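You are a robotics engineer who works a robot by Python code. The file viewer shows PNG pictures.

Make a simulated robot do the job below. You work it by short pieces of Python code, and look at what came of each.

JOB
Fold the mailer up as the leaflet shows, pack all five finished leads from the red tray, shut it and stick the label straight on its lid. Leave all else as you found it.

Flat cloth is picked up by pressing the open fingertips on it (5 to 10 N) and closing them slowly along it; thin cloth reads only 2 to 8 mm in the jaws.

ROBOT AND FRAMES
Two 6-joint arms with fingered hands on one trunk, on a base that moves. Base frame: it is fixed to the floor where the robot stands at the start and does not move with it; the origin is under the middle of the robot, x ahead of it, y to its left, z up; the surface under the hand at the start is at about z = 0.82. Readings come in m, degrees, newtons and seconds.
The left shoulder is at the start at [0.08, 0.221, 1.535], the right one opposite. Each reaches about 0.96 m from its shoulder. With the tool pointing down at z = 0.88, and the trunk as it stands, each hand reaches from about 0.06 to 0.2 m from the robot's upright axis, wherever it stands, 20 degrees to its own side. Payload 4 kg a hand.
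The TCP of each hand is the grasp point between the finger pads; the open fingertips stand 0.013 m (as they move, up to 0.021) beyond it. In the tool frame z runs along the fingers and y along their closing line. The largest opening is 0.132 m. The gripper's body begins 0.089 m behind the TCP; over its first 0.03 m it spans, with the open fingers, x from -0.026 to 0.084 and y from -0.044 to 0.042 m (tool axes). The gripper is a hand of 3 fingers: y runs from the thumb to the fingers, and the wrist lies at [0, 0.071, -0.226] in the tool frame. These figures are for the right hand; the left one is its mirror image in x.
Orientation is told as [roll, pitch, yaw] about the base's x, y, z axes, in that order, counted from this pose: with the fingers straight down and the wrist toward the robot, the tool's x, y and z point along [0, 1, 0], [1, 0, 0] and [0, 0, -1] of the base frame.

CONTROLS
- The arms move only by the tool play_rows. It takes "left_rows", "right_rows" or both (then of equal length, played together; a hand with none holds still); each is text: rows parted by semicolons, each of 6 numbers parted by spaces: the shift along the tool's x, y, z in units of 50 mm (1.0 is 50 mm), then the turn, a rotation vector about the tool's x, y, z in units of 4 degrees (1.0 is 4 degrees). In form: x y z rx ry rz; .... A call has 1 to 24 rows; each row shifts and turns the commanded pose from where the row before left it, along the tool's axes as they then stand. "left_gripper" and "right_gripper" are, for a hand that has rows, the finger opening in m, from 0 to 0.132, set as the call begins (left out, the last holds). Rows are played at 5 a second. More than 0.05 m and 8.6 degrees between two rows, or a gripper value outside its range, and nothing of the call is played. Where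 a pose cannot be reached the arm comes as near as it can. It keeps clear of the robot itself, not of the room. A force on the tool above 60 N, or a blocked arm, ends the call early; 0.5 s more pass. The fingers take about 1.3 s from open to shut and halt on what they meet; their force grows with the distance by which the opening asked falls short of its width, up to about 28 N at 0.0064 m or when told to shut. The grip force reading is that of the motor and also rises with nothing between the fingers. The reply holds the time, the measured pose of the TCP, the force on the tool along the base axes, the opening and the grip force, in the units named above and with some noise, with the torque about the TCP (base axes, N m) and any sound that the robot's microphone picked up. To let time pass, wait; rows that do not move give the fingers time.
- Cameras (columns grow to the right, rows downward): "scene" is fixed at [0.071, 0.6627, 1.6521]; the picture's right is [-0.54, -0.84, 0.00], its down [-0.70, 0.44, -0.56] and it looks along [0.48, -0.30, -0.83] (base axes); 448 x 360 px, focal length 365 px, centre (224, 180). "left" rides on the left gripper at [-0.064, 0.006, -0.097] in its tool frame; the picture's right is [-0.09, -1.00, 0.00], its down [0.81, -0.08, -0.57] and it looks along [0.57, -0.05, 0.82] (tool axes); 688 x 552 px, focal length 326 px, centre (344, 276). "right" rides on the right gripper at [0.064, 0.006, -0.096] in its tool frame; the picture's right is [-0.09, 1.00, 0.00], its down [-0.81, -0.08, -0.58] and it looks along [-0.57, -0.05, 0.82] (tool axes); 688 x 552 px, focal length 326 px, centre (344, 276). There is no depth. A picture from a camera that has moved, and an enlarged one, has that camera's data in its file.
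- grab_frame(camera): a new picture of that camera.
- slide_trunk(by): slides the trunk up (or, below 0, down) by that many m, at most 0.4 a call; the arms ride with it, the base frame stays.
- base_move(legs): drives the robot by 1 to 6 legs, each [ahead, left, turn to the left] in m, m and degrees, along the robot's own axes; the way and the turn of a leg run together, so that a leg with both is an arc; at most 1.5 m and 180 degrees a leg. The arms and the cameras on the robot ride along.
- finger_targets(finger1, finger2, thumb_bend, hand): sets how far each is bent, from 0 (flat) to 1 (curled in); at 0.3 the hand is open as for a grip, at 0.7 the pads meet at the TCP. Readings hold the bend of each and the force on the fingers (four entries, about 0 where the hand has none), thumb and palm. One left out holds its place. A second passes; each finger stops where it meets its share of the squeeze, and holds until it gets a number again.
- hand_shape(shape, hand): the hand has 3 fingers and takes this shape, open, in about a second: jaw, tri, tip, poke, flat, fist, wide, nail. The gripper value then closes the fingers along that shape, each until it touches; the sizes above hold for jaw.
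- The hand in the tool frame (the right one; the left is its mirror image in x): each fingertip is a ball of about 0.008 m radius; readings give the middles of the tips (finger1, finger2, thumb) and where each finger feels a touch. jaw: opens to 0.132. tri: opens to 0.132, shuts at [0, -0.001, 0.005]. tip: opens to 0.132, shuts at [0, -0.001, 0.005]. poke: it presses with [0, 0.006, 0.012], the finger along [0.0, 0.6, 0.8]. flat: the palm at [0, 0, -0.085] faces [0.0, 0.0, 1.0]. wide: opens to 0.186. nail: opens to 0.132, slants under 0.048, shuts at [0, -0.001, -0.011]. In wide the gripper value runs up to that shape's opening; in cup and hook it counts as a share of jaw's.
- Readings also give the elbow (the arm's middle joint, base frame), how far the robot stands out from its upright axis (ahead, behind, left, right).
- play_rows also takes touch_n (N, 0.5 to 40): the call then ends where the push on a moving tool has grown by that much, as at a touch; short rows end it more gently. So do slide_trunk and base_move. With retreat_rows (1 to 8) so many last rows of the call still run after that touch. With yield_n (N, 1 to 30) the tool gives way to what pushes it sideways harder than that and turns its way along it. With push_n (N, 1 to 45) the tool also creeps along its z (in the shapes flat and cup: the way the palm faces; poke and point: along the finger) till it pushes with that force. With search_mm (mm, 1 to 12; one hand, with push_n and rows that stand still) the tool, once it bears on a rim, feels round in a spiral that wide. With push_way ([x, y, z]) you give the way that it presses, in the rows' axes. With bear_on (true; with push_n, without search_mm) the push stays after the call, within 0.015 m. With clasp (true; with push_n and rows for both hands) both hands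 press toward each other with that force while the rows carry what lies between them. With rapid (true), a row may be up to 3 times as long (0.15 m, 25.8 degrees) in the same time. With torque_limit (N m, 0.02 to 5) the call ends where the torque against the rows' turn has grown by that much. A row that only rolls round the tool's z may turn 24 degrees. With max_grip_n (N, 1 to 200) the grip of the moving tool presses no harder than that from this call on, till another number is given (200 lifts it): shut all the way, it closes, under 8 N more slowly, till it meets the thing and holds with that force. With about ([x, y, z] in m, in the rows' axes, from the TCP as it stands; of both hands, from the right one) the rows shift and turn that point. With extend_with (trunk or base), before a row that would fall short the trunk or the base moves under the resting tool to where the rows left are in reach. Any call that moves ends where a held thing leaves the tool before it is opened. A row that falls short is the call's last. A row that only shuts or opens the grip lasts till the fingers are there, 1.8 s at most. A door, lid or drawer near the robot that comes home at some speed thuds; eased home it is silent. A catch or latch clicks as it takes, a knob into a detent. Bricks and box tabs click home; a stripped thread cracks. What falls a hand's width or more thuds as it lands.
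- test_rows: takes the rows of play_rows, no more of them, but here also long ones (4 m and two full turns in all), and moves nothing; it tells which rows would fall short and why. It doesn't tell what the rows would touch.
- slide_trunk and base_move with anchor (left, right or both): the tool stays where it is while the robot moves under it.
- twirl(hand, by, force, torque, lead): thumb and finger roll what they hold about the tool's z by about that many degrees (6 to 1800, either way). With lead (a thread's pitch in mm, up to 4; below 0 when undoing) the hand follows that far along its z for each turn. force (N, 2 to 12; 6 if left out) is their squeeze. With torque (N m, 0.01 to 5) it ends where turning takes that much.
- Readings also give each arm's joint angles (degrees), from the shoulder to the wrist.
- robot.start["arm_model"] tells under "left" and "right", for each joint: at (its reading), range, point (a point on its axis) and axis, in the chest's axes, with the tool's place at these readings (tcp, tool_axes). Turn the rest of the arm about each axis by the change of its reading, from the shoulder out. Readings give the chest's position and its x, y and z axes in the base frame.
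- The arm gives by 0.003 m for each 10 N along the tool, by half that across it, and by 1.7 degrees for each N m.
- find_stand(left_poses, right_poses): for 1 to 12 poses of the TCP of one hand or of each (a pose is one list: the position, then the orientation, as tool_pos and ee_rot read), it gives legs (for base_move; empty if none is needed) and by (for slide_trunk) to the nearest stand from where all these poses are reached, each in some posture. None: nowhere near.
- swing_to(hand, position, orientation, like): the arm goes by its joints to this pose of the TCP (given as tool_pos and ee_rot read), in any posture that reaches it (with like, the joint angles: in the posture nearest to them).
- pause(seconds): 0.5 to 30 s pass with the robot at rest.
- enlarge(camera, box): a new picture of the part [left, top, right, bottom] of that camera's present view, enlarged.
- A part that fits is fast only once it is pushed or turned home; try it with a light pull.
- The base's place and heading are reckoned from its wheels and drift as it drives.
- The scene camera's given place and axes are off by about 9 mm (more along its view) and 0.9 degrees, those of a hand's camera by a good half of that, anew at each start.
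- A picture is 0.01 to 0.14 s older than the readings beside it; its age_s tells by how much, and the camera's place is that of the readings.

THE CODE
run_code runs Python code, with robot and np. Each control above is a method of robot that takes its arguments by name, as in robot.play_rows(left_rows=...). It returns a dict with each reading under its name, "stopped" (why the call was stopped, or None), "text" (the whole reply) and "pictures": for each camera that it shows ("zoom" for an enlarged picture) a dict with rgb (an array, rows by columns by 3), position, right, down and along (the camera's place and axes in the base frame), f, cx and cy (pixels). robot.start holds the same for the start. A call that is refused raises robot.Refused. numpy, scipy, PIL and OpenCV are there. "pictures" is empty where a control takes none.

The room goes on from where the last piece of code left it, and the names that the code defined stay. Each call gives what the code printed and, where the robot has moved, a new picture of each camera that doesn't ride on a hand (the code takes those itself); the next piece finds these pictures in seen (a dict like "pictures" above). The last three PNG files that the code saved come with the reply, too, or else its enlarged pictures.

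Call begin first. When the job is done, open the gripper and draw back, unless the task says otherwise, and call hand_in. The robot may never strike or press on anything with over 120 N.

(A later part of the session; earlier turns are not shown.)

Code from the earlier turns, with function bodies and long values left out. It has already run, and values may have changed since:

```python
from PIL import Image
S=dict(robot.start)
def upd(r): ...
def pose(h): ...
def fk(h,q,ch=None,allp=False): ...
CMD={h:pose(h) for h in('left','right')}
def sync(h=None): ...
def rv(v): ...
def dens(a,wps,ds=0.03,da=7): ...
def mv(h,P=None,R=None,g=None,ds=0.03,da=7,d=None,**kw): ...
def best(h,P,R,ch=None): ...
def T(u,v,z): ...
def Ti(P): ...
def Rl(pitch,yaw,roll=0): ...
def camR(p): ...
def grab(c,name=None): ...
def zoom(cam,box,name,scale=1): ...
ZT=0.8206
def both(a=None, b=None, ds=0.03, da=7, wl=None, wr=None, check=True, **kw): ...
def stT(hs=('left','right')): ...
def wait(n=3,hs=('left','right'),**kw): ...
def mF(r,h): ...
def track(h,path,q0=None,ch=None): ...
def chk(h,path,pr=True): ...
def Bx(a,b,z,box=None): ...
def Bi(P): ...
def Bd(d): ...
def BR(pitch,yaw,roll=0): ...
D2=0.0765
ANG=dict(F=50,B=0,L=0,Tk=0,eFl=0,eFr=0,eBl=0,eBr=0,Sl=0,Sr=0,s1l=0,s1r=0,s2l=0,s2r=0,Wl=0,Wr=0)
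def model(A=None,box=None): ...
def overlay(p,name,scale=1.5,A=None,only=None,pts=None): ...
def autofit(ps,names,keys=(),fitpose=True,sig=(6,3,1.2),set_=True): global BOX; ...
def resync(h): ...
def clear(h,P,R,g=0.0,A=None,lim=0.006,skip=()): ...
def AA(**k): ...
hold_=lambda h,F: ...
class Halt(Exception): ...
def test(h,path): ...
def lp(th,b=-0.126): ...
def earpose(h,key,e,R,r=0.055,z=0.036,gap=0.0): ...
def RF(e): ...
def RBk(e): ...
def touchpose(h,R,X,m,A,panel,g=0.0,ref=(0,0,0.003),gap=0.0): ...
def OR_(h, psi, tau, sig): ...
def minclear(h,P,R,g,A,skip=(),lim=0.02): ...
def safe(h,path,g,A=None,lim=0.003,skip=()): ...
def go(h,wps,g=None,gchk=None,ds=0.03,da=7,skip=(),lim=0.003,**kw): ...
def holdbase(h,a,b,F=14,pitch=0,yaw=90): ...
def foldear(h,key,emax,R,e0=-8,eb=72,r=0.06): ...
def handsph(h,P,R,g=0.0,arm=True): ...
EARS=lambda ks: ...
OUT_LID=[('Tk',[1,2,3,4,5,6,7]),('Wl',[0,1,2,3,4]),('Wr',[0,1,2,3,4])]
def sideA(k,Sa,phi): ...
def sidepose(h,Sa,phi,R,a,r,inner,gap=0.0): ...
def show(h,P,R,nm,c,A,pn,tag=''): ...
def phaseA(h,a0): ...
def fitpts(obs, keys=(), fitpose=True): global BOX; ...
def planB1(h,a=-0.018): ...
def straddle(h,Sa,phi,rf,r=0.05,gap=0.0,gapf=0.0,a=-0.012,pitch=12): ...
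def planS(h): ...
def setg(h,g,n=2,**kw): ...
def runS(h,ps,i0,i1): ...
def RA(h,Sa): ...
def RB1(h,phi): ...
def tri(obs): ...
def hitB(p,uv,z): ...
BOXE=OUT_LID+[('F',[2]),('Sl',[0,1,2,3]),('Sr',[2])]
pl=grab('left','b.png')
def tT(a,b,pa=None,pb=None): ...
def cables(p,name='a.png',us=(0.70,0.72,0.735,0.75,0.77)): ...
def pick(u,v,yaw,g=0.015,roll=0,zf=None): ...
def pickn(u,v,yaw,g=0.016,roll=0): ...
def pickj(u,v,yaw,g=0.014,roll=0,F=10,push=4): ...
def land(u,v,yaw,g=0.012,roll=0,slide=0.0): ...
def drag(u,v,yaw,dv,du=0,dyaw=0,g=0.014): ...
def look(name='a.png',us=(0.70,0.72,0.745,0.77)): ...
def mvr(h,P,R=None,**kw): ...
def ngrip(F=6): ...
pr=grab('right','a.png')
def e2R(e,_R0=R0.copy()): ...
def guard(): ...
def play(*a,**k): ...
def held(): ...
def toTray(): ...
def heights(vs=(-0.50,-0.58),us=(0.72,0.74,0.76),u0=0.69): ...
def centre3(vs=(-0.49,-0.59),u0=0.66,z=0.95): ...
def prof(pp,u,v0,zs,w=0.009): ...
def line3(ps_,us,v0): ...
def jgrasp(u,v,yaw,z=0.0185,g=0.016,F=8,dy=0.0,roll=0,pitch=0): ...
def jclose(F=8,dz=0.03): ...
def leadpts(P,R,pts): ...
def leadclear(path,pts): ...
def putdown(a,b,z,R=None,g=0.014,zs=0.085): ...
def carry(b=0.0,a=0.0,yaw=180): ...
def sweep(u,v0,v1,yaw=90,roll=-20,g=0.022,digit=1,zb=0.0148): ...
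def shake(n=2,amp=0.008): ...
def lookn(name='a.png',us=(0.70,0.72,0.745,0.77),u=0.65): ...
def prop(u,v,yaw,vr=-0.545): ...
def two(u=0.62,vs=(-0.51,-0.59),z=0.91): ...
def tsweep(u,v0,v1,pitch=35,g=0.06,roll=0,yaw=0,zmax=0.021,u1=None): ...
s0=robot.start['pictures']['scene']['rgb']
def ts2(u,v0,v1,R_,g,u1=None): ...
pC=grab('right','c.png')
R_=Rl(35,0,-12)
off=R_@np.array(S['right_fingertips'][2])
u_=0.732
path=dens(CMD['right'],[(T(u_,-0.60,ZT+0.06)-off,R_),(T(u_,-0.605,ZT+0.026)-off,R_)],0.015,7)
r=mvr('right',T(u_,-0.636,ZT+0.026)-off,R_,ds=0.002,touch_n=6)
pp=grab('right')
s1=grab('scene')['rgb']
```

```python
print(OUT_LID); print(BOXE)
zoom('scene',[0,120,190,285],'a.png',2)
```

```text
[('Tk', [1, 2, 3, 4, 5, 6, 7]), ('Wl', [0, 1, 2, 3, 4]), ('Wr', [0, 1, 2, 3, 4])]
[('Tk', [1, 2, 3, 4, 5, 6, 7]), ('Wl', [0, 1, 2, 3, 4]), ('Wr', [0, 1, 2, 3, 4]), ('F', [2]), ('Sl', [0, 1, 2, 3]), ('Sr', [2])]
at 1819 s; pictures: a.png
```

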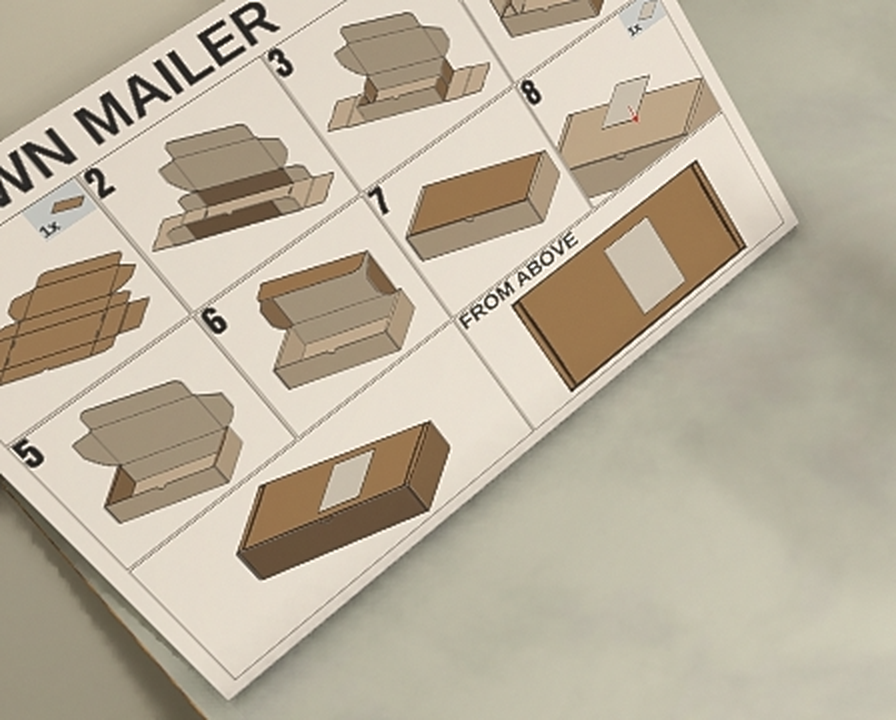

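```python
mv('right',T(0.55,-0.52,0.96),Rl(25,60)); upd(robot.slide_trunk(by=0.11)); resync('right'); sync('left')
mv('right',T(0.50,-0.52,1.08),Rl(40,20),soft=True); stT()
print({k:v for k,v in S.items() if 'base' in k or 'stand' in k})
```

```text
STOPPED None True
  >> right hand out of reach, approached as far as the arm can: row 5 (row 5: joint 5 at its end (1 is at the shoulder); short by 0.015 m and 5.0 degrees)
  left T [0.4707 0.3604 1.0517] F [-0.1 -0.4 -0.4] gap 0.1314 gf 0.0 q [58, 1, 0, 130, 60, -88, 64]
  right T [ 0.5763 -0.5338  0.9469] F [0.6 0.4 0.1] gap 0.1005 gf 0.2 q [8, 15, 0, 113, -39, -115, -93]
Traceback (most recent call last):
  File "code173", line 1, in <module>
    mv('right',T(0.55,-0.52,0.96),Rl(25,60)); upd(robot.slide_trunk(by=0.11)); resync('right'); sync('left')
    ~~^^^^^^^^^^^^^^^^^^^^^^^^^^^^^^^^^^^^^^
  File "code5", line 55, in mv
    return play(L=path,lg=g,**kw) if h=='left' else play(R=path,rg=g,**kw)
                                                    ~~~~^^^^^^^^^^^^^^^^^^
  File "code115", line 8, in play
    guard(); return _play4(*a,**k)
                    ~~~~~~^^^^^^^^
  File "code45", line 7, in play
    stT(); raise Halt(str(r['stopped']))
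           ^^^^^^^^^^^^^^^^^^^^^^^^^^^^^
Halt: None
at 1821 s; pictures: scene
```

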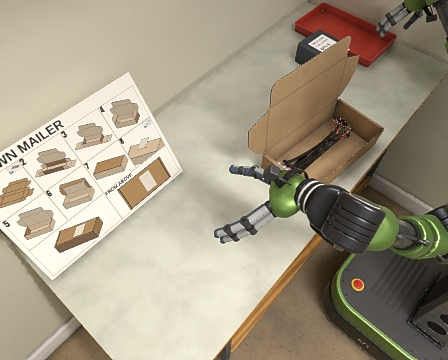

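```python
resync('right'); upd(robot.slide_trunk(by=0.12)); resync('right'); sync('left')
path=dens(CMD['right'],[(T(0.52,-0.52,1.03),Rl(25,85))]); print(chk('right',path))
play(R=path,soft=True); stT()
print({k:v for k,v in S.items() if 'base' in k or 'stand' in k or 'chest' in k})
```

```text
right min margin 5.6 end q [  6.  -2.   0. 125. -38. -97. -95.]
5.554211008380761
  left T [0.4703 0.3593 1.1709] F [-0.5 -0.1  0.3] gap 0.1314 gf 0.0 q [58, 1, 0, 130, 60, -88, 65]
  right T [ 0.5191 -0.5184  1.0315] F [-0.   0.3  0.2] gap 0.1005 gf 0.0 q [6, -3, 0, 126, -38, -97, -95]
{'stands out': [0.524, 0.29, 0.632, 0.404], 'chest position': [0.0735, -0.186, 1.4585], 'chest axes': [[0.9619, 0.2734, -0.0015], [-0.2734, 0.9619, -0.0004], [0.0013, 0.0008, 1.0]]}
at 1825 s; pictures: scene
```

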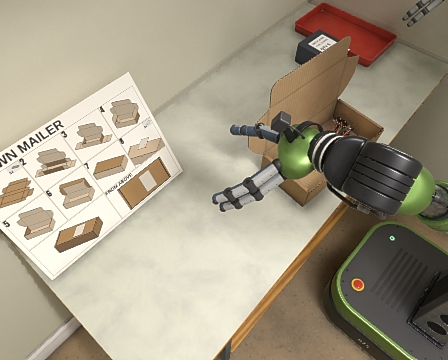

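```python
print(Ti(np.array(S['chest position'])))
r=robot.base_move(legs=[[-0.09,0.0,0],[0,0.18,0]]); upd(r); print(r['stopped'])
resync('right'); resync('left'); stT(); print(Ti(np.array(S['chest position'])))
# viewing poses
def viewR(h,P,target,up_=(0,0,1)):
    # tool orientation whose camera (on top) looks at target from about P
    s=1 if h=='right' else -1
    d=target-P; d/=np.linalg.norm(d); u=np.array(up_,float); u-=d*(u@d); u/=np.linalg.norm(u)
    z=d*0.82+u*0.57; z/=np.linalg.norm(z); x=s*(u*0.82-d*0.57); x-=z*(x@z); x/=np.linalg.norm(x)
    return np.stack([x,np.cross(z,x),z],1)
for h,s in (('right',-1),('left',1)):
    P_=Bx(-0.10,s*0.27,0.27); R_=viewR(h,P_+[0,0,0.1],Bx(0.02,0,0.16))
    path=dens(CMD[h],[(P_,R_)]); print(h,chk(h,path),[clear(h,*p,0.13) for p in path[::3]])
```

```text
[ 0.0229 -0.1987  1.4585]
None
  left T [0.3763 0.5381 1.1712] F [0.1 0.7 0.1] gap 0.1314 gf 0.1 q [58, 1, 0, 130, 60, -88, 65]
  right T [ 0.4313 -0.3389  1.03  ] F [-0.5 -0.5  0.4] gap 0.1005 gf 0.0 q [6, -3, 0, 126, -38, -97, -95]
[-0.0674 -0.0226  1.4577]
right min margin -38.5 end q [  43.    4.    0.   93.   99. -144.   12.]
right -38.4710826486434 [[], [], [], [], [], [], []]
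left min margin -31.9 end q [  36.   15.    0.   79.   95. -147.    7.]
left -31.945205281625817 [[], [], [], [], [], []]
at 1829 s; pictures: scene
```

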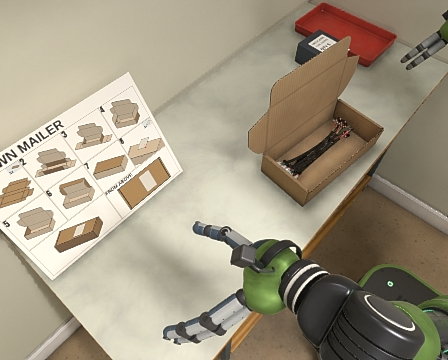

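```python
def findview(h,P,target,g=0.13):
    out=[]
    d=target-P; d/=np.linalg.norm(d); u0=np.array([0,0,-1.]); 
    for sp in range(-90,91,15):
        u=rv(d*sp)@u0; R=viewR(h,P,target,u); s=1 if h=='right' else -1
        Pt=P-R@np.array([s*0.064,0.006,-0.096]); path=dens(CMD[h],[(Pt,R)]); m=chk(h,path,False)
        if m>0 and not any(clear(h,*p,g,lim=0.01) for p in path[::2]+path[-1:]): out.append((min(m,15)-abs(sp)*0.02,sp,Pt,R))
    out.sort(key=lambda o:-o[0]); 
    if not out: print('no view'); return None
    print(h,'view',round(out[0][0],1),out[0][1]); return out[0][2],out[0][3]
vr_=findview('right',Bx(-0.16,-0.25,0.33),Bx(0.02,0,0.13)); vl_=findview('left',Bx(-0.16,0.25,0.33),Bx(0.02,0,0.13))
both(vl_,vr_,lg=0.13,rg=0.13); wait(4)
pl=grab('left'); pr=grab('right')
overlay(pl,'a.png',1.3,only=['L','Tk','W','F','S','base']); overlay(pr,'b.png',1.3,only=['L','Tk','W','F','S','base'])
```

```text
right view 6.5 15
left view 8.0 90
  STOPPED None True
  >> left hand out of reach, approached as far as the arm can: row 10 (row 10: the arm would meet the robot's body; short by 0.017 m and 3.0 degrees)
  left T [0.3877 0.2788 1.1189] F [0.6 0.2 1. ] gap 0.1295 gf 0.2 q [38, -24, 0, 137, 79, -69, 81]
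  right T [ 0.3826 -0.2347  1.0699] F [-0.9  0.5 -0.2] gap 0.1304 gf 0.1 q [1, -5, 0, 139, -19, -101, -119]
Traceback (most recent call last):
  File "code176", line 12, in <module>
    both(vl_,vr_,lg=0.13,rg=0.13); wait(4)
    ~~~~^^^^^^^^^^^^^^^^^^^^^^^^^
  File "code15", line 14, in both
    return play(L,R,**kw)
  File "code115", line 8, in play
    guard(); return _play4(*a,**k)
                    ~~~~~~^^^^^^^^
  File "code45", line 7, in play
    stT(); raise Halt(str(r['stopped']))
           ^^^^^^^^^^^^^^^^^^^^^^^^^^^^^
Halt: None
at 1832 s; pictures: scene
```

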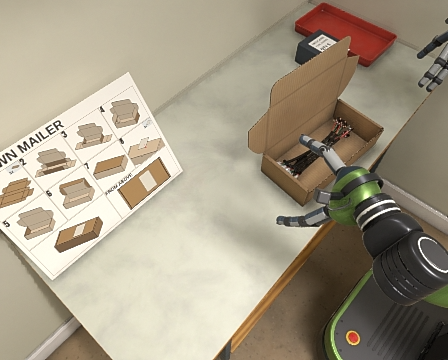

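```python
resync('left'); resync('right'); wait(2)
pl=grab('left'); pr=grab('right')
overlay(pl,'a.png',1.3,only=['L','Tk','W','F','S','base']); overlay(pr,'b.png',1.3,only=['L','Tk','W','F','S','base'])
```

```text
at 1834 s; pictures: scene, a.png, b.png
```

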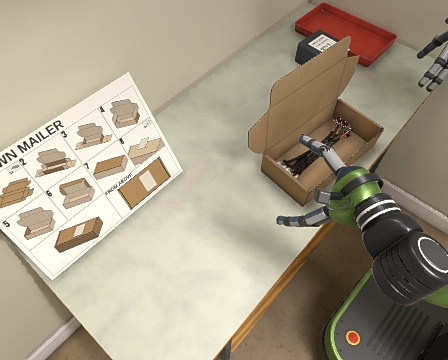

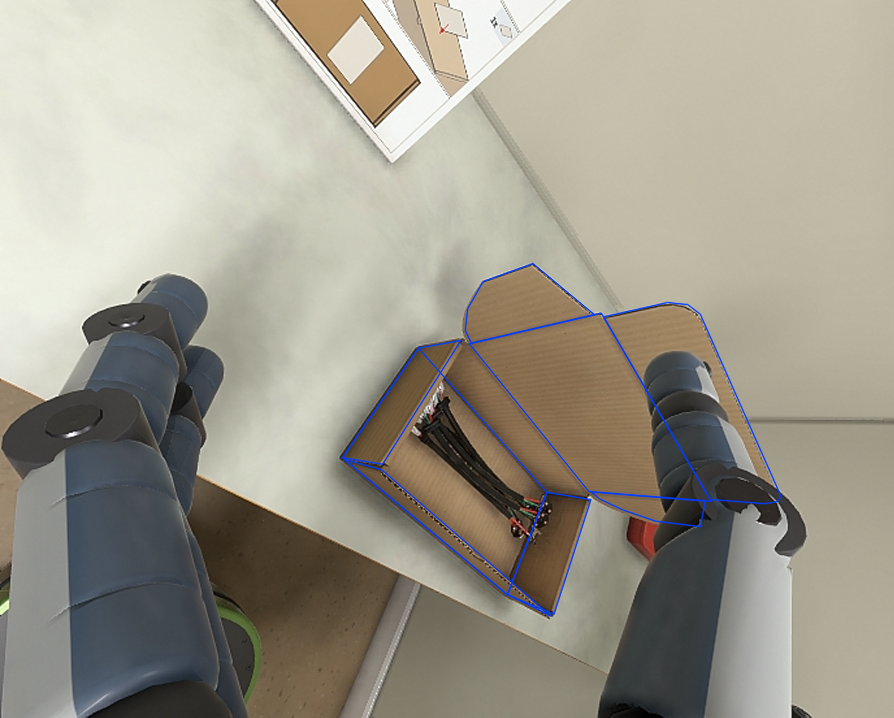

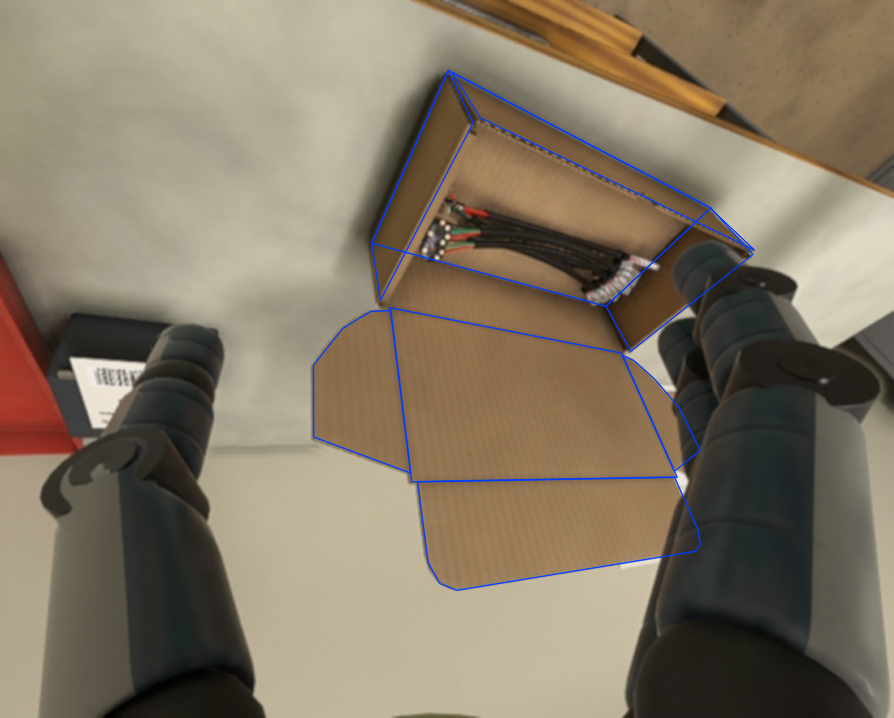

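```python
autofit([pl,pr],BOXE,keys=('L',))
def wingpose(h,e,R,d=0.050,s=0.092,gap=0.0,A0=None):
    key='Wr' if h=='right' else 'Wl'; sb=-1 if h=='right' else 1
    A=dict(ANG if A0 is None else A0); A[key]=e; M=model(A)['_'+key]; a1=D2+.073
    X=Bx(*(M@np.array([a1+s,sb*(0.1463+d),0.0015,1]))[:3]); m=Bd(-M[:3,2])
    P,nm,c=touchpose(h,R,X,m,A,key,gap=gap)
    return P,R,nm,Bi(c),A
for psi,tau,sig in [(90,60,90),(90,60,-90),(70,60,90),(70,60,-90),(60,50,-90),(60,50,90),(70,50,-120),(70,50,-60),(50,55,-90),(45,45,-120)]:
    R_=OR_('right',psi,tau,sig); o=[]; 
    for e in (0,30,60,90,120):
        P_,_,nm,c,A_=wingpose('right',e,R_); cl=[x for x in clear('right',P_,R_,0.0,A_,lim=0.004) if not(x[1]=='Wr' and 'tip' in x[2])]
        o.append((round(best('right',P_,R_)[1]),nm,cl[:1]))
    print(psi,tau,sig,o,np.round(best('right',P_,R_)[0]))
for pt in (0,5,10): print(pt,[clear('left',Bx(-0.045,0.03,z_),BR(pt,90),0.132) for z_ in (0.024,0.06,0.105)],best('left',Bx(-0.045,0.03,0.024),BR(pt,90)),best('left',Bx(-0.045,0.03,0.11),BR(pt,90))[1])
```

```text
fit [ 0.4649 -0.0198 -3.2293] {'L': np.float64(-3.0)} 14.73
90 60 90 [(15, 'fmid', [(0, 'Wr', 'fmid')]), (11, 'fmid', [(0, 'Wr', 'fmid')]), (8, 'ftip', [(3, 'Wr', 'fmid')]), (7, 'ftip', []), (8, 'ftip', [])] [  10.   17.    0.   89.   21. -107.  -90.]
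90 60 -90 [(5, 'ftip', [(2, 'Wr', 'fmid')]), (4, 'ftip', []), (5, 'ftip', []), (8, 'ttip', []), (10, 'ftip', [])] [  18.   19.    0.   65.   99. -105.   87.]
70 60 90 [(17, 'fmid', [(0, 'Wr', 'fmid')]), (14, 'fmid', [(0, 'Wr', 'fmid')]), (11, 'ftip', [(1, 'Wr', 'fmid')]), (11, 'ftip', []), (12, 'ftip', [])] [   9.    9.    0.  100.   20. -103.  -69.]
70 60 -90 [(24, 'fmid', [(0, 'Wr', 'fmid')]), (23, 'ftip', []), (24, 'ftip', []), (27, 'ftip', []), (31, 'ftip', [])] [ 18.   6.   0.  83. 100. -84.  88.]
60 50 -90 [(38, 'fmid', [(0, 'Wr', 'fmid')]), (36, 'ftip', [(2, 'Wr', 'fmid')]), (37, 'ftip', []), (39, 'ftip', []), (44, 'ttip', [])] [ 15.  -0.   0.  97.  88. -71.  97.]
60 50 90 [(12, 'fmid', [(0, 'Wr', 'fmid')]), (9, 'fmid', [(0, 'Wr', 'fmid')]), (7, 'fmid', [(0, 'Wr', 'fmid')]), (6, 'ftip', [(1, 'Wr', 'fmid')]), (7, 'ftip', [(3, 'Wr', 'fmid')])] [   4.    8.    0.  105.    9. -108.  -56.]
70 50 -120 [(47, 'fmid', [(0, 'Wr', 'fmid')]), (45, 'fmid', [(0, 'Wr', 'fmid')]), (45, 'ftip', []), (48, 'ftip', []), (49, 'ttip', [])] [ 15.   1.   0.  97.  82. -63. 123.]
70 50 -60 [(10, 'ttip', [(4, 'Wr', 'tprox')]), (8, 'ttip', []), (8, 'ttip', []), (11, 'ttip', []), (13, 'ftip', [])] [  17.   11.    0.   84.   87. -102.   72.]
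50 55 -90 [(49, 'fmid', [(0, 'Wr', 'fmid')]), (47, 'fmid', [(0, 'Wr', 'fmid')]), (47, 'ftip', []), (48, 'ftip', []), (47, 'ftip', [])] [ 14.  -6.   0. 100.  94. -59.  91.]
45 45 -120 [(39, 'fprox', [(-1, 'Wr', 'fprox')]), (36, 'fmid', [(0, 'Wr', 'fmid')]), (34, 'ftip', [(1, 'Wr', 'fmid')]), (31, 'ftip', []), (25, 'ftip', [])] [  6. -10.   0. 111.  55. -33. 147.]
0 [[], [], []] (array([-16.3252,   8.7117,   0.    ,  83.6356,  39.2726, -84.2673, 100.7868]), np.float64(30.732698666066682)) 19.742539015599775
5 [[(6, 'F', 'fprox')], [], []] (array([-16.8802,   5.6759,   0.    ,  87.2845,  38.4925, -80.6208,  98.4806]), np.float64(34.3792006568806)) 23.210638644926092
10 [[(1, 'F', 'fprox'), (2, 'F', 'fmid'), (6, 'base', 'ftip')], [], []] (array([-17.4836,   2.7297,   0.    ,  90.3708,  37.8577, -76.5591,  95.9342]), np.float64(38.440866564635854)) 27.093934255332044
at 1834 s; pictures: none, as the robot has not moved
```

```python
BOX=np.array([0.478,-0.0233,-3.9554]); ANG['L']=0.5
def crop(p,name,box,scale=3,only=None,A=None):
    overlay(p,'_t.png',scale,A=A,only=only); im=Image.open('_t.png').crop([int(x*scale) for x in box]); im.save(name)
crop(pl,'a.png',[250,190,610,490],3,only=['L','Tk','W','F','S','base'])
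crop(pr,'b.png',[230,40,600,470],2.5,only=['L','Tk','W','F','S','base'])
import os; os.remove('_t.png')
```

```text
at 1834 s; pictures: a.png, b.png
```

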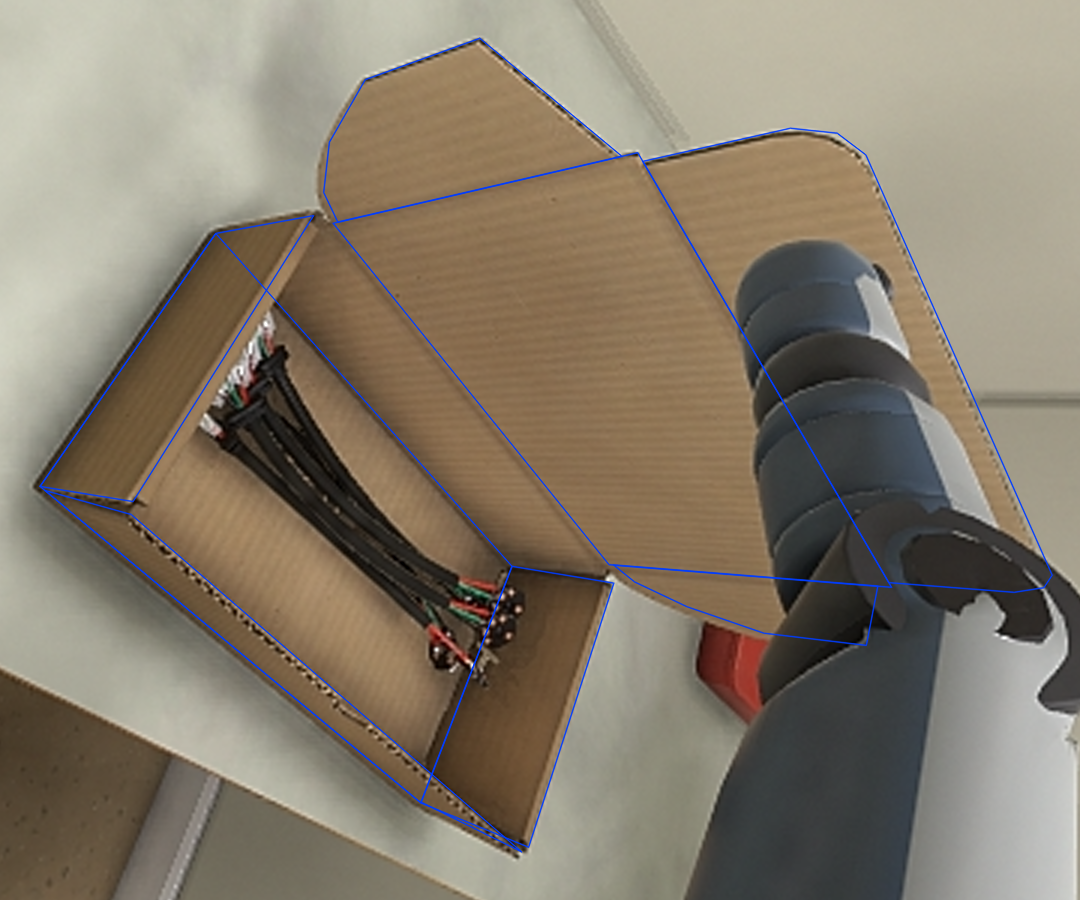

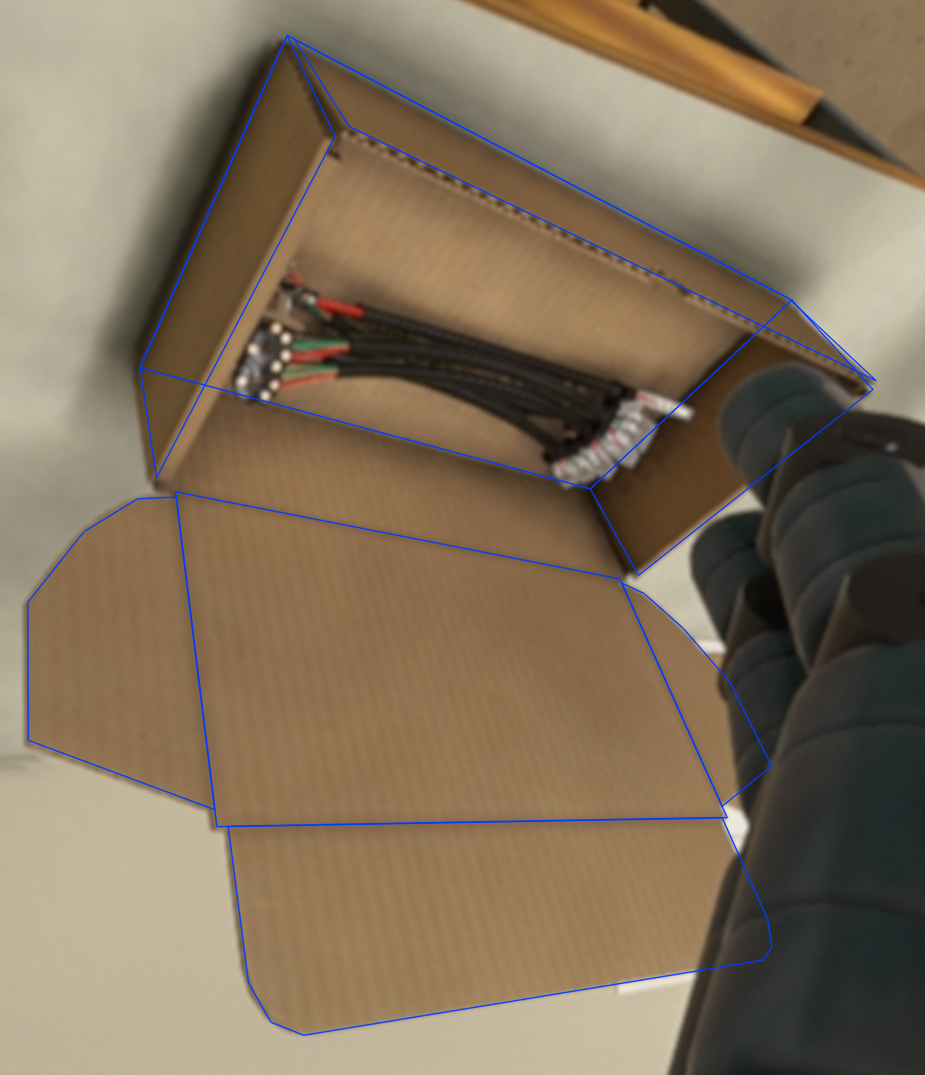

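```python
BOX=np.array([0.478,-0.0245,-3.9554])
go('left',[(Bx(-0.055,0.12,0.19),BR(5,90)),(Bx(-0.047,0.035,0.13),BR(3,90))],g=0.132)
holdbase('left',-0.046,0.035,F=20,pitch=3)
RW=OR_('right',76,62,-80)
P_,_,nm,c,A_=wingpose('right',0,RW,gap=0.008); print(Bi(P_),nm,c)
wps=[(Bx(0.0,-0.29,0.22),RW),(Bx(0.10,-0.27,0.19),RW),(P_+Bd([0,-0.03,0]),RW),(P_,RW)]
path=dens(CMD['right'],wps); print(chk('right',path))
for P2,R2 in wps:
    C,rad,nn=handsph('right',P2,R2,0.0); Ct=np.array([Ti(c_) for c_ in C]); m_=Ct[:,0]+rad>0.63
    print(np.round((Ct[m_,2]-rad[m_]-ZT).min(),3) if m_.any() else None,np.round((Ct[:,0]+rad).max(),3),clear('right',P2,R2,0.0))
grab('left','a.png')
```

```text
STOPPED stopped in row 8 (left hand): the force on the tool changed by as much as was asked; the commanded pose now lies on the row's line, as far along as the tool got False
  left T [0.4312 0.012  0.8337] F [-4.4  2.  21. ] gap 0.132 gf 0.1 q [-17, 8, 0, 82, 39, -81, 98]
[ 0.1196 -0.1989  0.1652] fmid [ 0.1062 -0.2162  0.1541]
right min margin -125.5 end q [  24.   34.    0.   38.   98. -104. -295.]
-125.5078928912734
None 0.514 []
None 0.616 []
0.205 0.638 []
0.205 0.64 []
at 1842 s; pictures: scene, a.png
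```

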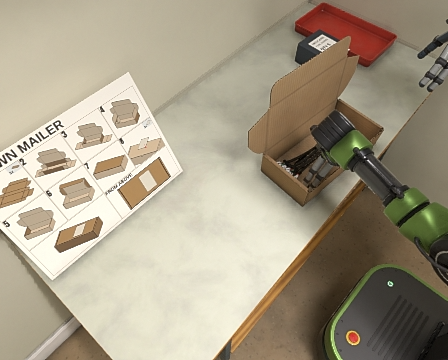

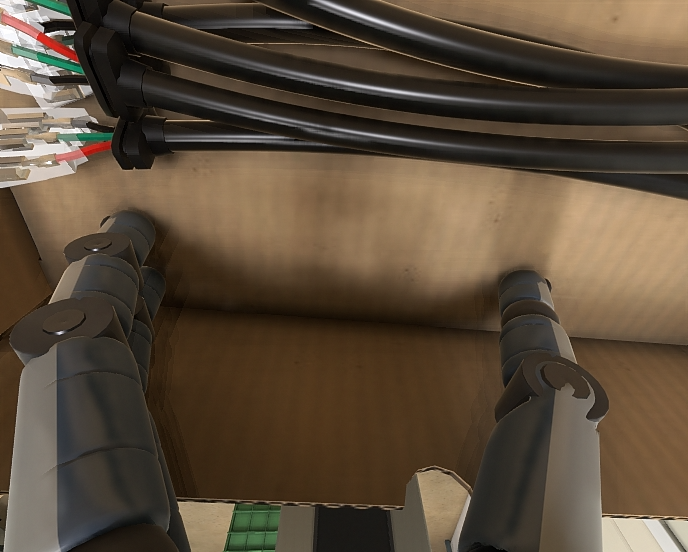

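```python
def jpath(h,P,R,q1=None,step=5):
    q0=track(h,[CMD[h]])[0]; q1=best(h,P,R)[0] if q1 is None else q1
    n=int(np.ceil(np.abs(q1-q0).max()/step)); path=[fk(h,q0+(q1-q0)*t)[:2] for t in np.linspace(0,1,n+1)[1:-1]]+[(P,R)]
    return dens(CMD[h],path,0.03,7)
def armgap(h,P,R,g=0.0):
    o='left' if h=='right' else 'right'; C,rad,nn=handsph(h,P,R,g); C2,rad2,nn2=handsph(o,*CMD[o],S[o+'_finger_gap'])
    d=np.linalg.norm(C[:,None]-C2[None],axis=2)-rad[:,None]-rad2[None]; i,j=np.unravel_index(d.argmin(),d.shape); return round(d.min(),3),nn[i],nn2[j]
path=jpath('right',Bx(-0.03,-0.32,0.22),RW); print(len(path),chk('right',path))
print([np.round(Bi(p[0]),2).tolist() for p in path[::4]]); print([clear('right',*p,0.13,lim=0.02) for p in path[::3]],min(armgap('right',*p,0.13) for p in path))
```

```text
right min margin -4.5 end q [  43.   16.    0.   77.  104. -119.   90.]
42 -4.488840757516726
[[-0.07, -0.21, 0.25], [-0.04, -0.18, 0.24], [-0.01, -0.17, 0.24], [0.01, -0.18, 0.24], [0.04, -0.2, 0.23], [0.05, -0.22, 0.22], [0.05, -0.24, 0.21], [0.05, -0.27, 0.2], [0.03, -0.28, 0.19], [0.01, -0.3, 0.2], [-0.02, -0.31, 0.21]]
[[], [], [], [], [], [], [], [], [], [], [], [], [], []] (np.float64(0.144), 'ftip', 'flange')
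at 1842 s; pictures: none, as the robot has not moved
```

```python
RW=OR_('right',72,60,-88)
go('right',[(Bx(-0.07,-0.33,0.24),CMD['right'][1])],g=0.0,gchk=0.13)
path=jpath('right',Bx(0.0,-0.32,0.21),RW); m_=chk('right',path)
print([np.round(Bi(p[0]),2).tolist() for p in path[::4]]); cl=[clear('right',*p,0.0,lim=0.02) for p in path]; print(any(cl),min(armgap('right',*p,0.0) for p in path))
if m_>2 and not any(cl):
    play(R=path); resync('right')
    P_,_,nm,c,A_=wingpose('right',0,RW,gap=0.008); print(Bi(P_),nm,c)
    go('right',[(Bi(P_)[0]*0+Bx(Bi(P_)[0],-0.28,0.18),RW),(P_,RW)],g=0.0); wait(2,('right',)); resync('right')
    stT(); pr=grab('right'); overlay(pr,'a.png',1,only=['L','Tk','W','S']); zoom('scene',[240,20,448,200],'b.png',1)
```

```text
right min margin 5.3 end q [  42.   16.    0.   76.  101. -110.   94.]
[[-0.06, -0.32, 0.24], [-0.03, -0.29, 0.24], [0.0, -0.28, 0.25], [0.03, -0.27, 0.26], [0.05, -0.28, 0.26], [0.07, -0.3, 0.25], [0.08, -0.32, 0.24], [0.08, -0.33, 0.22], [0.07, -0.33, 0.21], [0.06, -0.33, 0.19], [0.03, -0.32, 0.19], [0.01, -0.32, 0.2]]
False (np.float64(0.269), 'ftip', 'flange')
[ 0.1239 -0.1988  0.165 ] fmid [ 0.107  -0.214   0.1558]
  left T [0.4325 0.0124 0.834 ] F [-3.5  2.9 20.6] gap 0.1316 gf 0.0 q [-17, 8, 0, 82, 39, -81, 98]
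  right T [ 0.5891 -0.2321  0.9862] F [-0.3  0.8  0. ] gap 0.0 gf 9.1 q [24, 26, 0, 53, 100, -94, 78]
at 1862 s; pictures: scene, a.png, b.png
```

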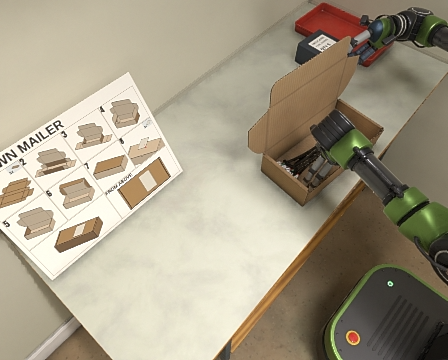

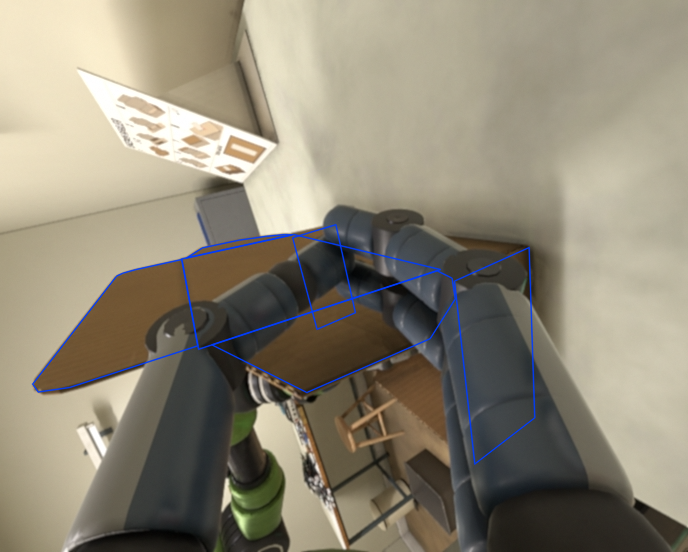

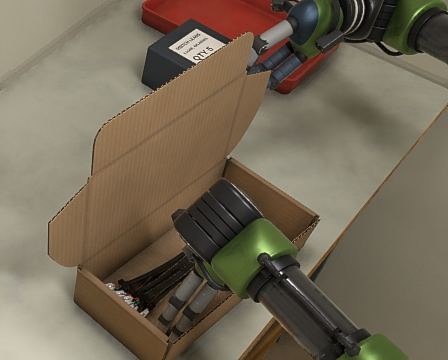

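```python
def wingarc(h,e0,e1,R,step=5,**kw):
    es=np.arange(e0,e1+0.1*np.sign(e1-e0),step*np.sign(e1-e0)); path=[wingpose(h,e,R,**kw)[:2] for e in es]
    assert chk(h,path)>2
    r=play(**{'L' if h=='left' else 'R':path}); r=wait(3,(h,)); print(e1,'F',np.round(Bd_inv(mF(r,h)),1),r.get(h+'_touch'))
Bd_inv=lambda F:np.array([Bd(e)@F for e in np.eye(3)])
setg('right',0.0,3,max_grip_n=200)
wingarc('right',0,45,RW); zoom('scene',[240,20,448,200],'a.png',1)
wingarc('right',45,90,RW); zoom('scene',[240,20,448,200],'b.png',1)
pr=grab('right'); overlay(pr,'c.png',1,A=AA(Wr=90),only=['L','Tk','W','S'])
```

```text
right min margin 20.3 end q [ 26.  16.   0.  68.  99. -95.  84.]
45 F [ 1.4 -2.1 -1. ] [None, [-0.0184, 0.0195, -0.006], None]
right min margin 20.3 end q [ 23.   9.   0.  78. 100. -91.  86.]
90 F [ 0.6 -2.9  0.2] None
at 1869 s; pictures: scene, a.png, b.png, c.png
```

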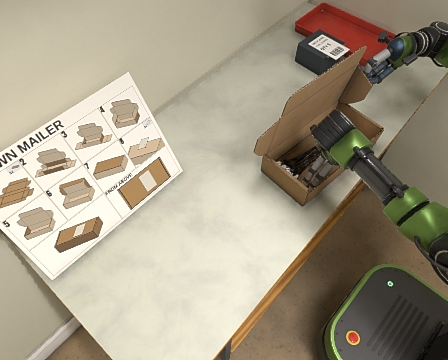

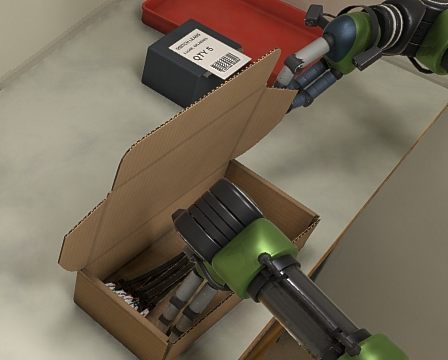

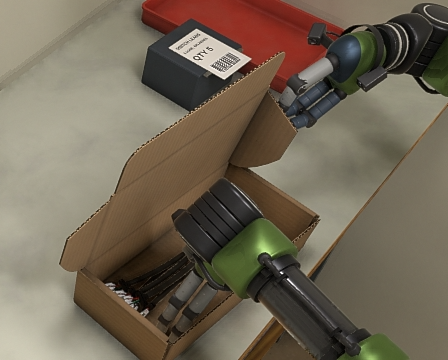

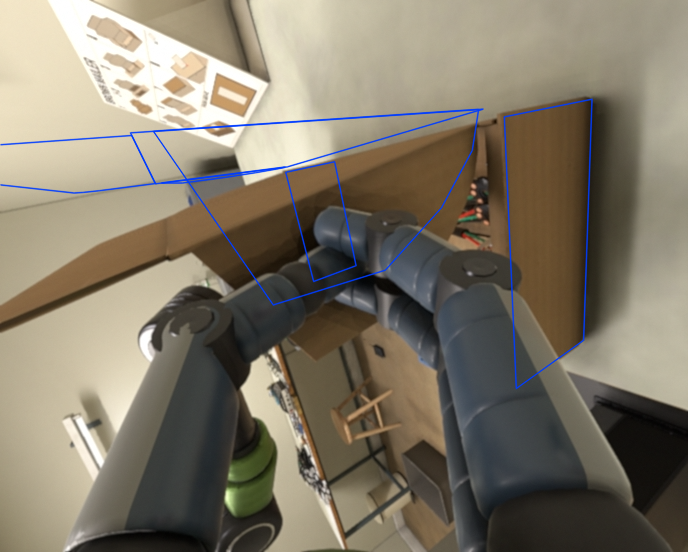

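```python
mv('right',d=Bd([0.004,-0.05,0]),ds=0.006); mv('right',d=Bd([-0.02,-0.05,0.0]),ds=0.02); setg('right',0.13,7)
pr=grab('right'); ps=grab('scene')
overlay(pr,'a.png',1.5,A=AA(Wr=60),only=['L','Tk','W','S','B']); zoom('scene',[240,20,448,200],'b.png',1)
```

```text
at 1875 s; pictures: scene, a.png, b.png
```

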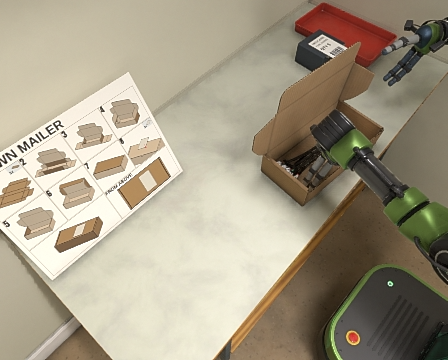

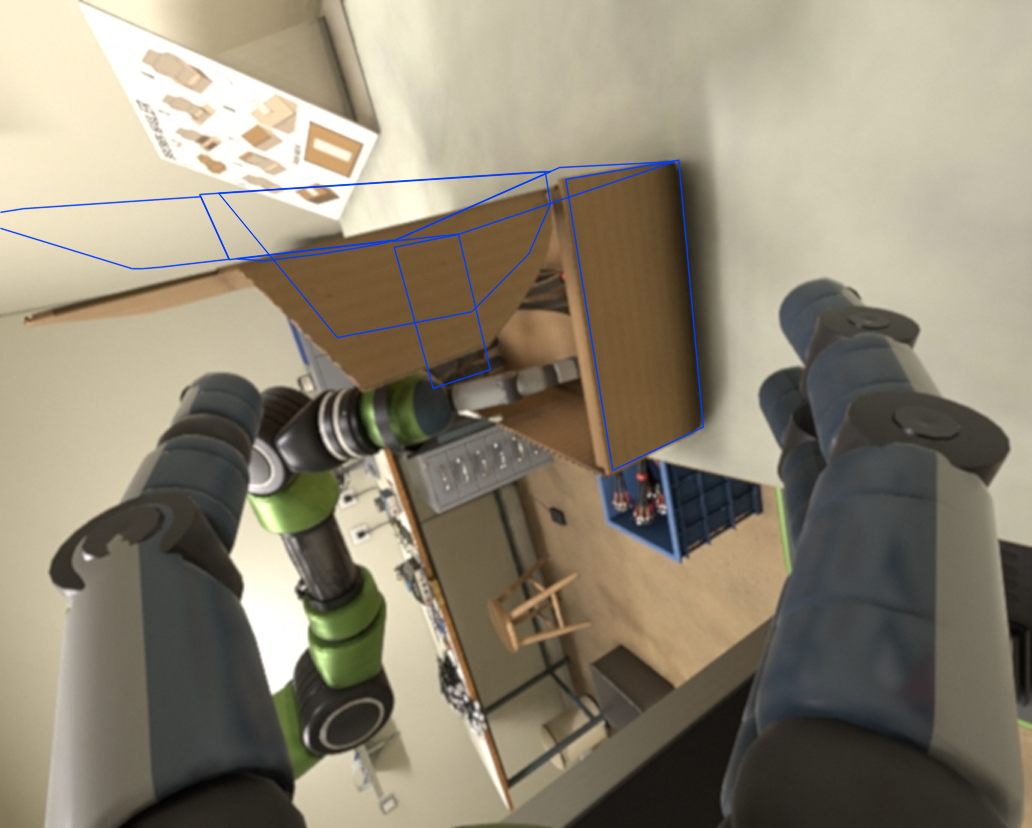

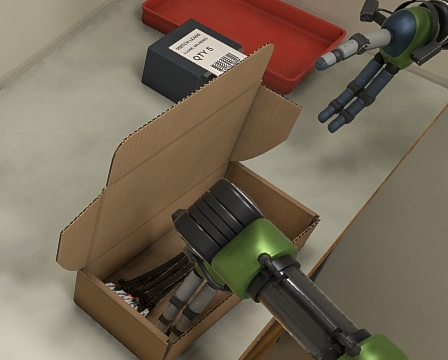

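```python
ANG.update(Wr=70,L=8,B=89)
k=1/1.5
fitpts([(pr,'L',0,(550*k,191*k)),(pr,'L',3,(224*k,268*k)),(pr,'Wr',4,(365*k,391*k)),(pr,'Wr',5,(243*k,265*k))],keys=('B','L','Wr'),fitpose=False)
pz=zoom('scene',[240,25,410,215],'b.png',2)
overlay(pz,'a.png',2.5,only=['L','Tk','W','S','B','F'])
```

```text
[92.7082 -0.7329 61.0614] [ 2.6  0.7  1.4 -1.3  3.7  0.3  0.1 -1.9]
at 1875 s; pictures: b.png, a.png
```

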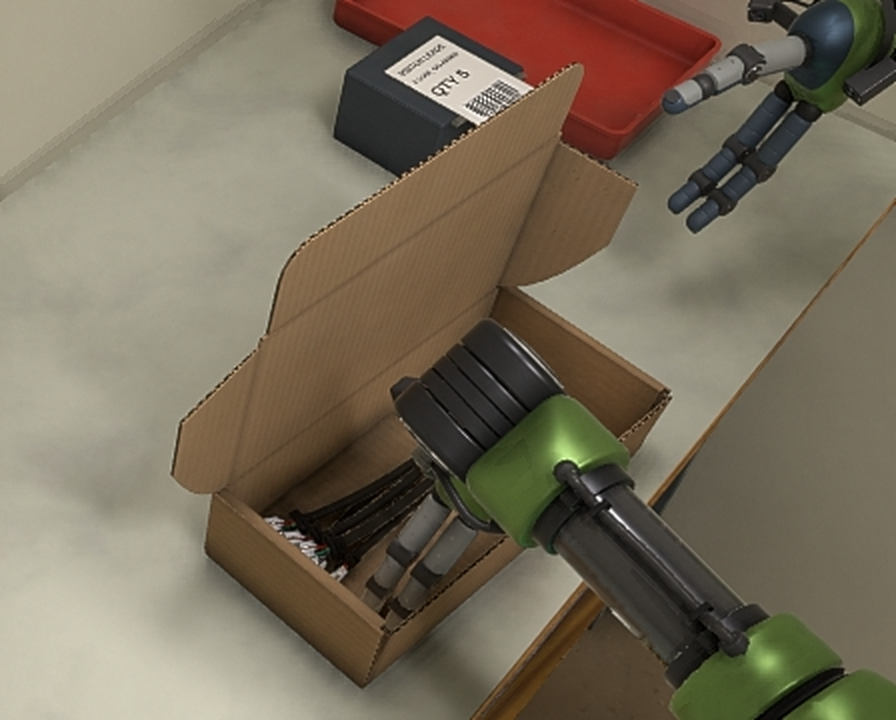

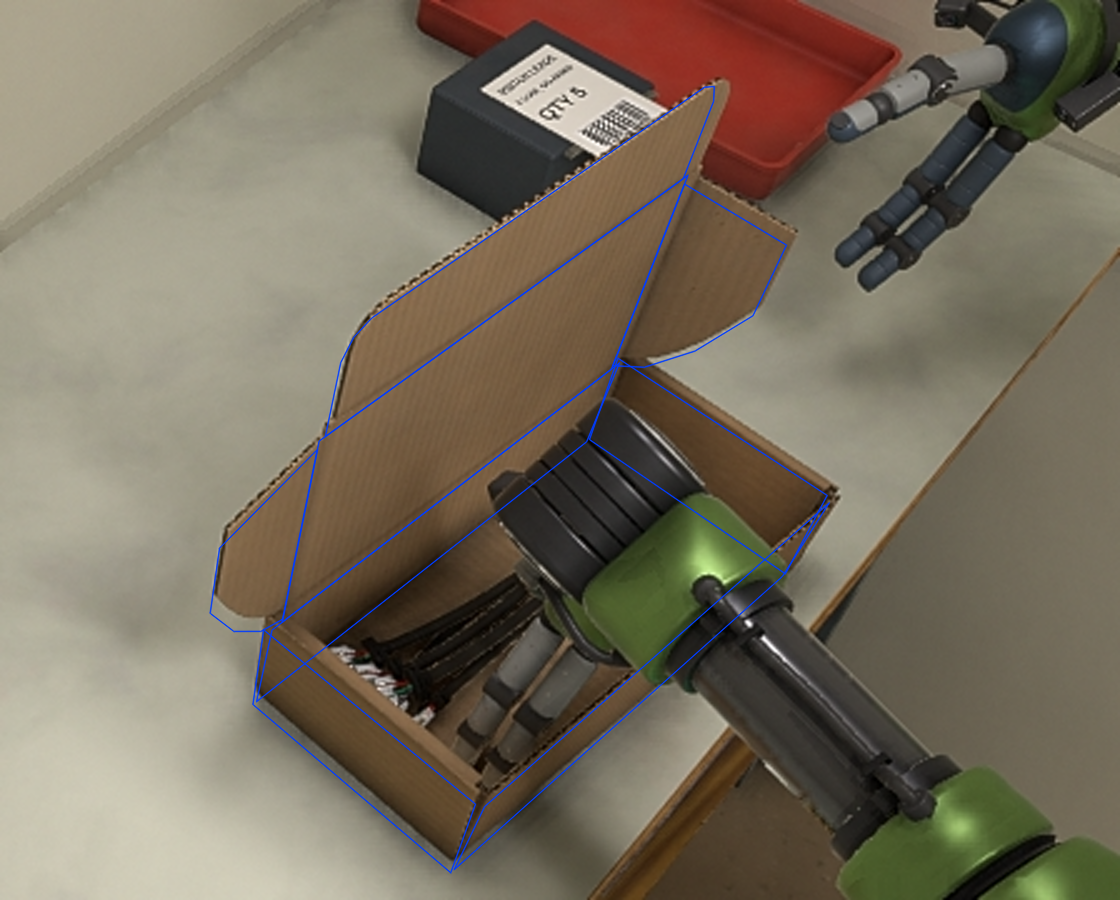

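```python
k=1/2.5
obs_=[(pz,'base',1,(456*k,856*k)),(pz,'base',2,(260*k,688*k)),(pz,'Sl',3,(477*k,790*k)),(pz,'Sl',2,(267*k,620*k)),(pz,'Sr',3,(836*k,490*k)),(pz,'Sr',2,(627*k,357*k)),
      (pz,'Wl',4,(224*k,529*k)),(pz,'L',2,(328*k,425*k)),(pz,'Wr',4,(796*k,232*k)),(pz,'Wr',5,(700*k,178*k))]
B0=BOX.copy(); A0=dict(ANG)
fitpts(obs_,keys=('L','Wr'))
BS=BOX.copy(); print(ANG['L'],ANG['Wr']); BOX=B0.copy()
def scfix(p):
    # move the scene camera so that it agrees with the present odometry frame
    Rz=rv([0,0,SCF[1][2]-SCF[0][2]]); c0=Bx(0,0,0,box=SCF[0]); c1=Bx(0,0,0,box=SCF[1]); q=dict(p)
    q['position']=c1+Rz@(np.array(p['position'])-c0)
    for k_ in ('right','down','along'): q[k_]=Rz@np.array(p[k_])
    return q
SCF=(BS.copy(),B0.copy())
def sz(name=None,box=(240,25,410,215),only=('L','Tk','W','S','B','F'),A=None,scale=2.5):
    p=scfix(zoom('scene',list(box),None))
    if name: overlay(p,name,scale,A=A,only=only)
    return p
pz=sz('a.png')
```

```text
[ 0.4793 -0.0331 -5.0255 -0.6881 55.4943] [-1.4  1.4 -0.4  0.9  0.1  0.2  1.2 -2.  -0.2  0.1  0.9 -2.2  0.7  0.8 -0.7  0.4  1.1  0.1 -1.3 -0.4]
-0.6881145953293228 55.49432100372731
at 1875 s; pictures: a.png
```

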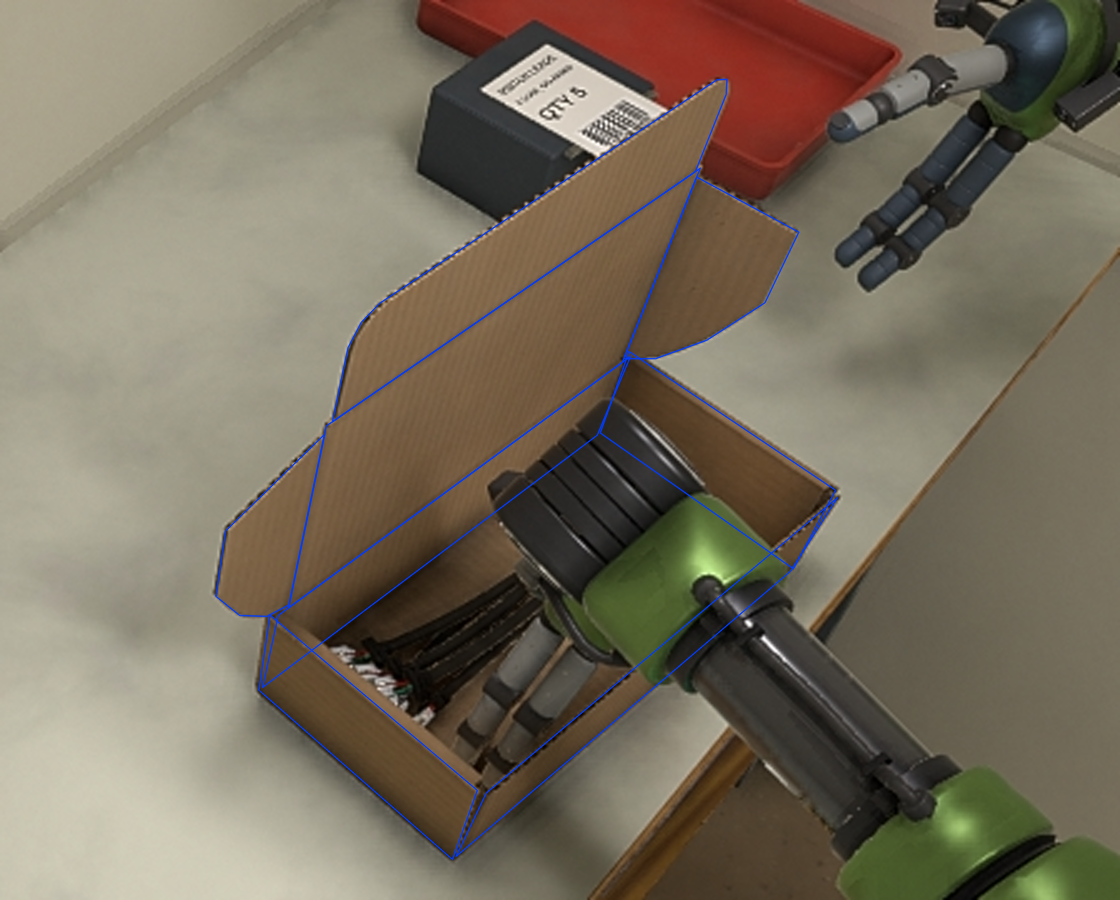

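```python
ANG.update(B=92.3,L=-0.6,Wr=57)
setg('right',0.0,8)
P_,_,nm,c,A_=wingpose('right',57,RW,gap=0.006,d=0.049)
go('right',[(P_,RW)],g=0.0,lim=0.002,ds=0.015); resync('right')
wingarc('right',55,105,RW,d=0.049); pz=sz('a.png',A=AA(Wr=105))
pr=grab('right'); overlay(pr,'b.png',1,A=AA(Wr=105),only=['L','Tk','W','S'])
```

```text
right min margin 20.2 end q [ 21.   6.   0.  82. 100. -90.  86.]
105 F [-0.6 -1.   0.2] None
at 1890 s; pictures: scene, a.png, b.png
```

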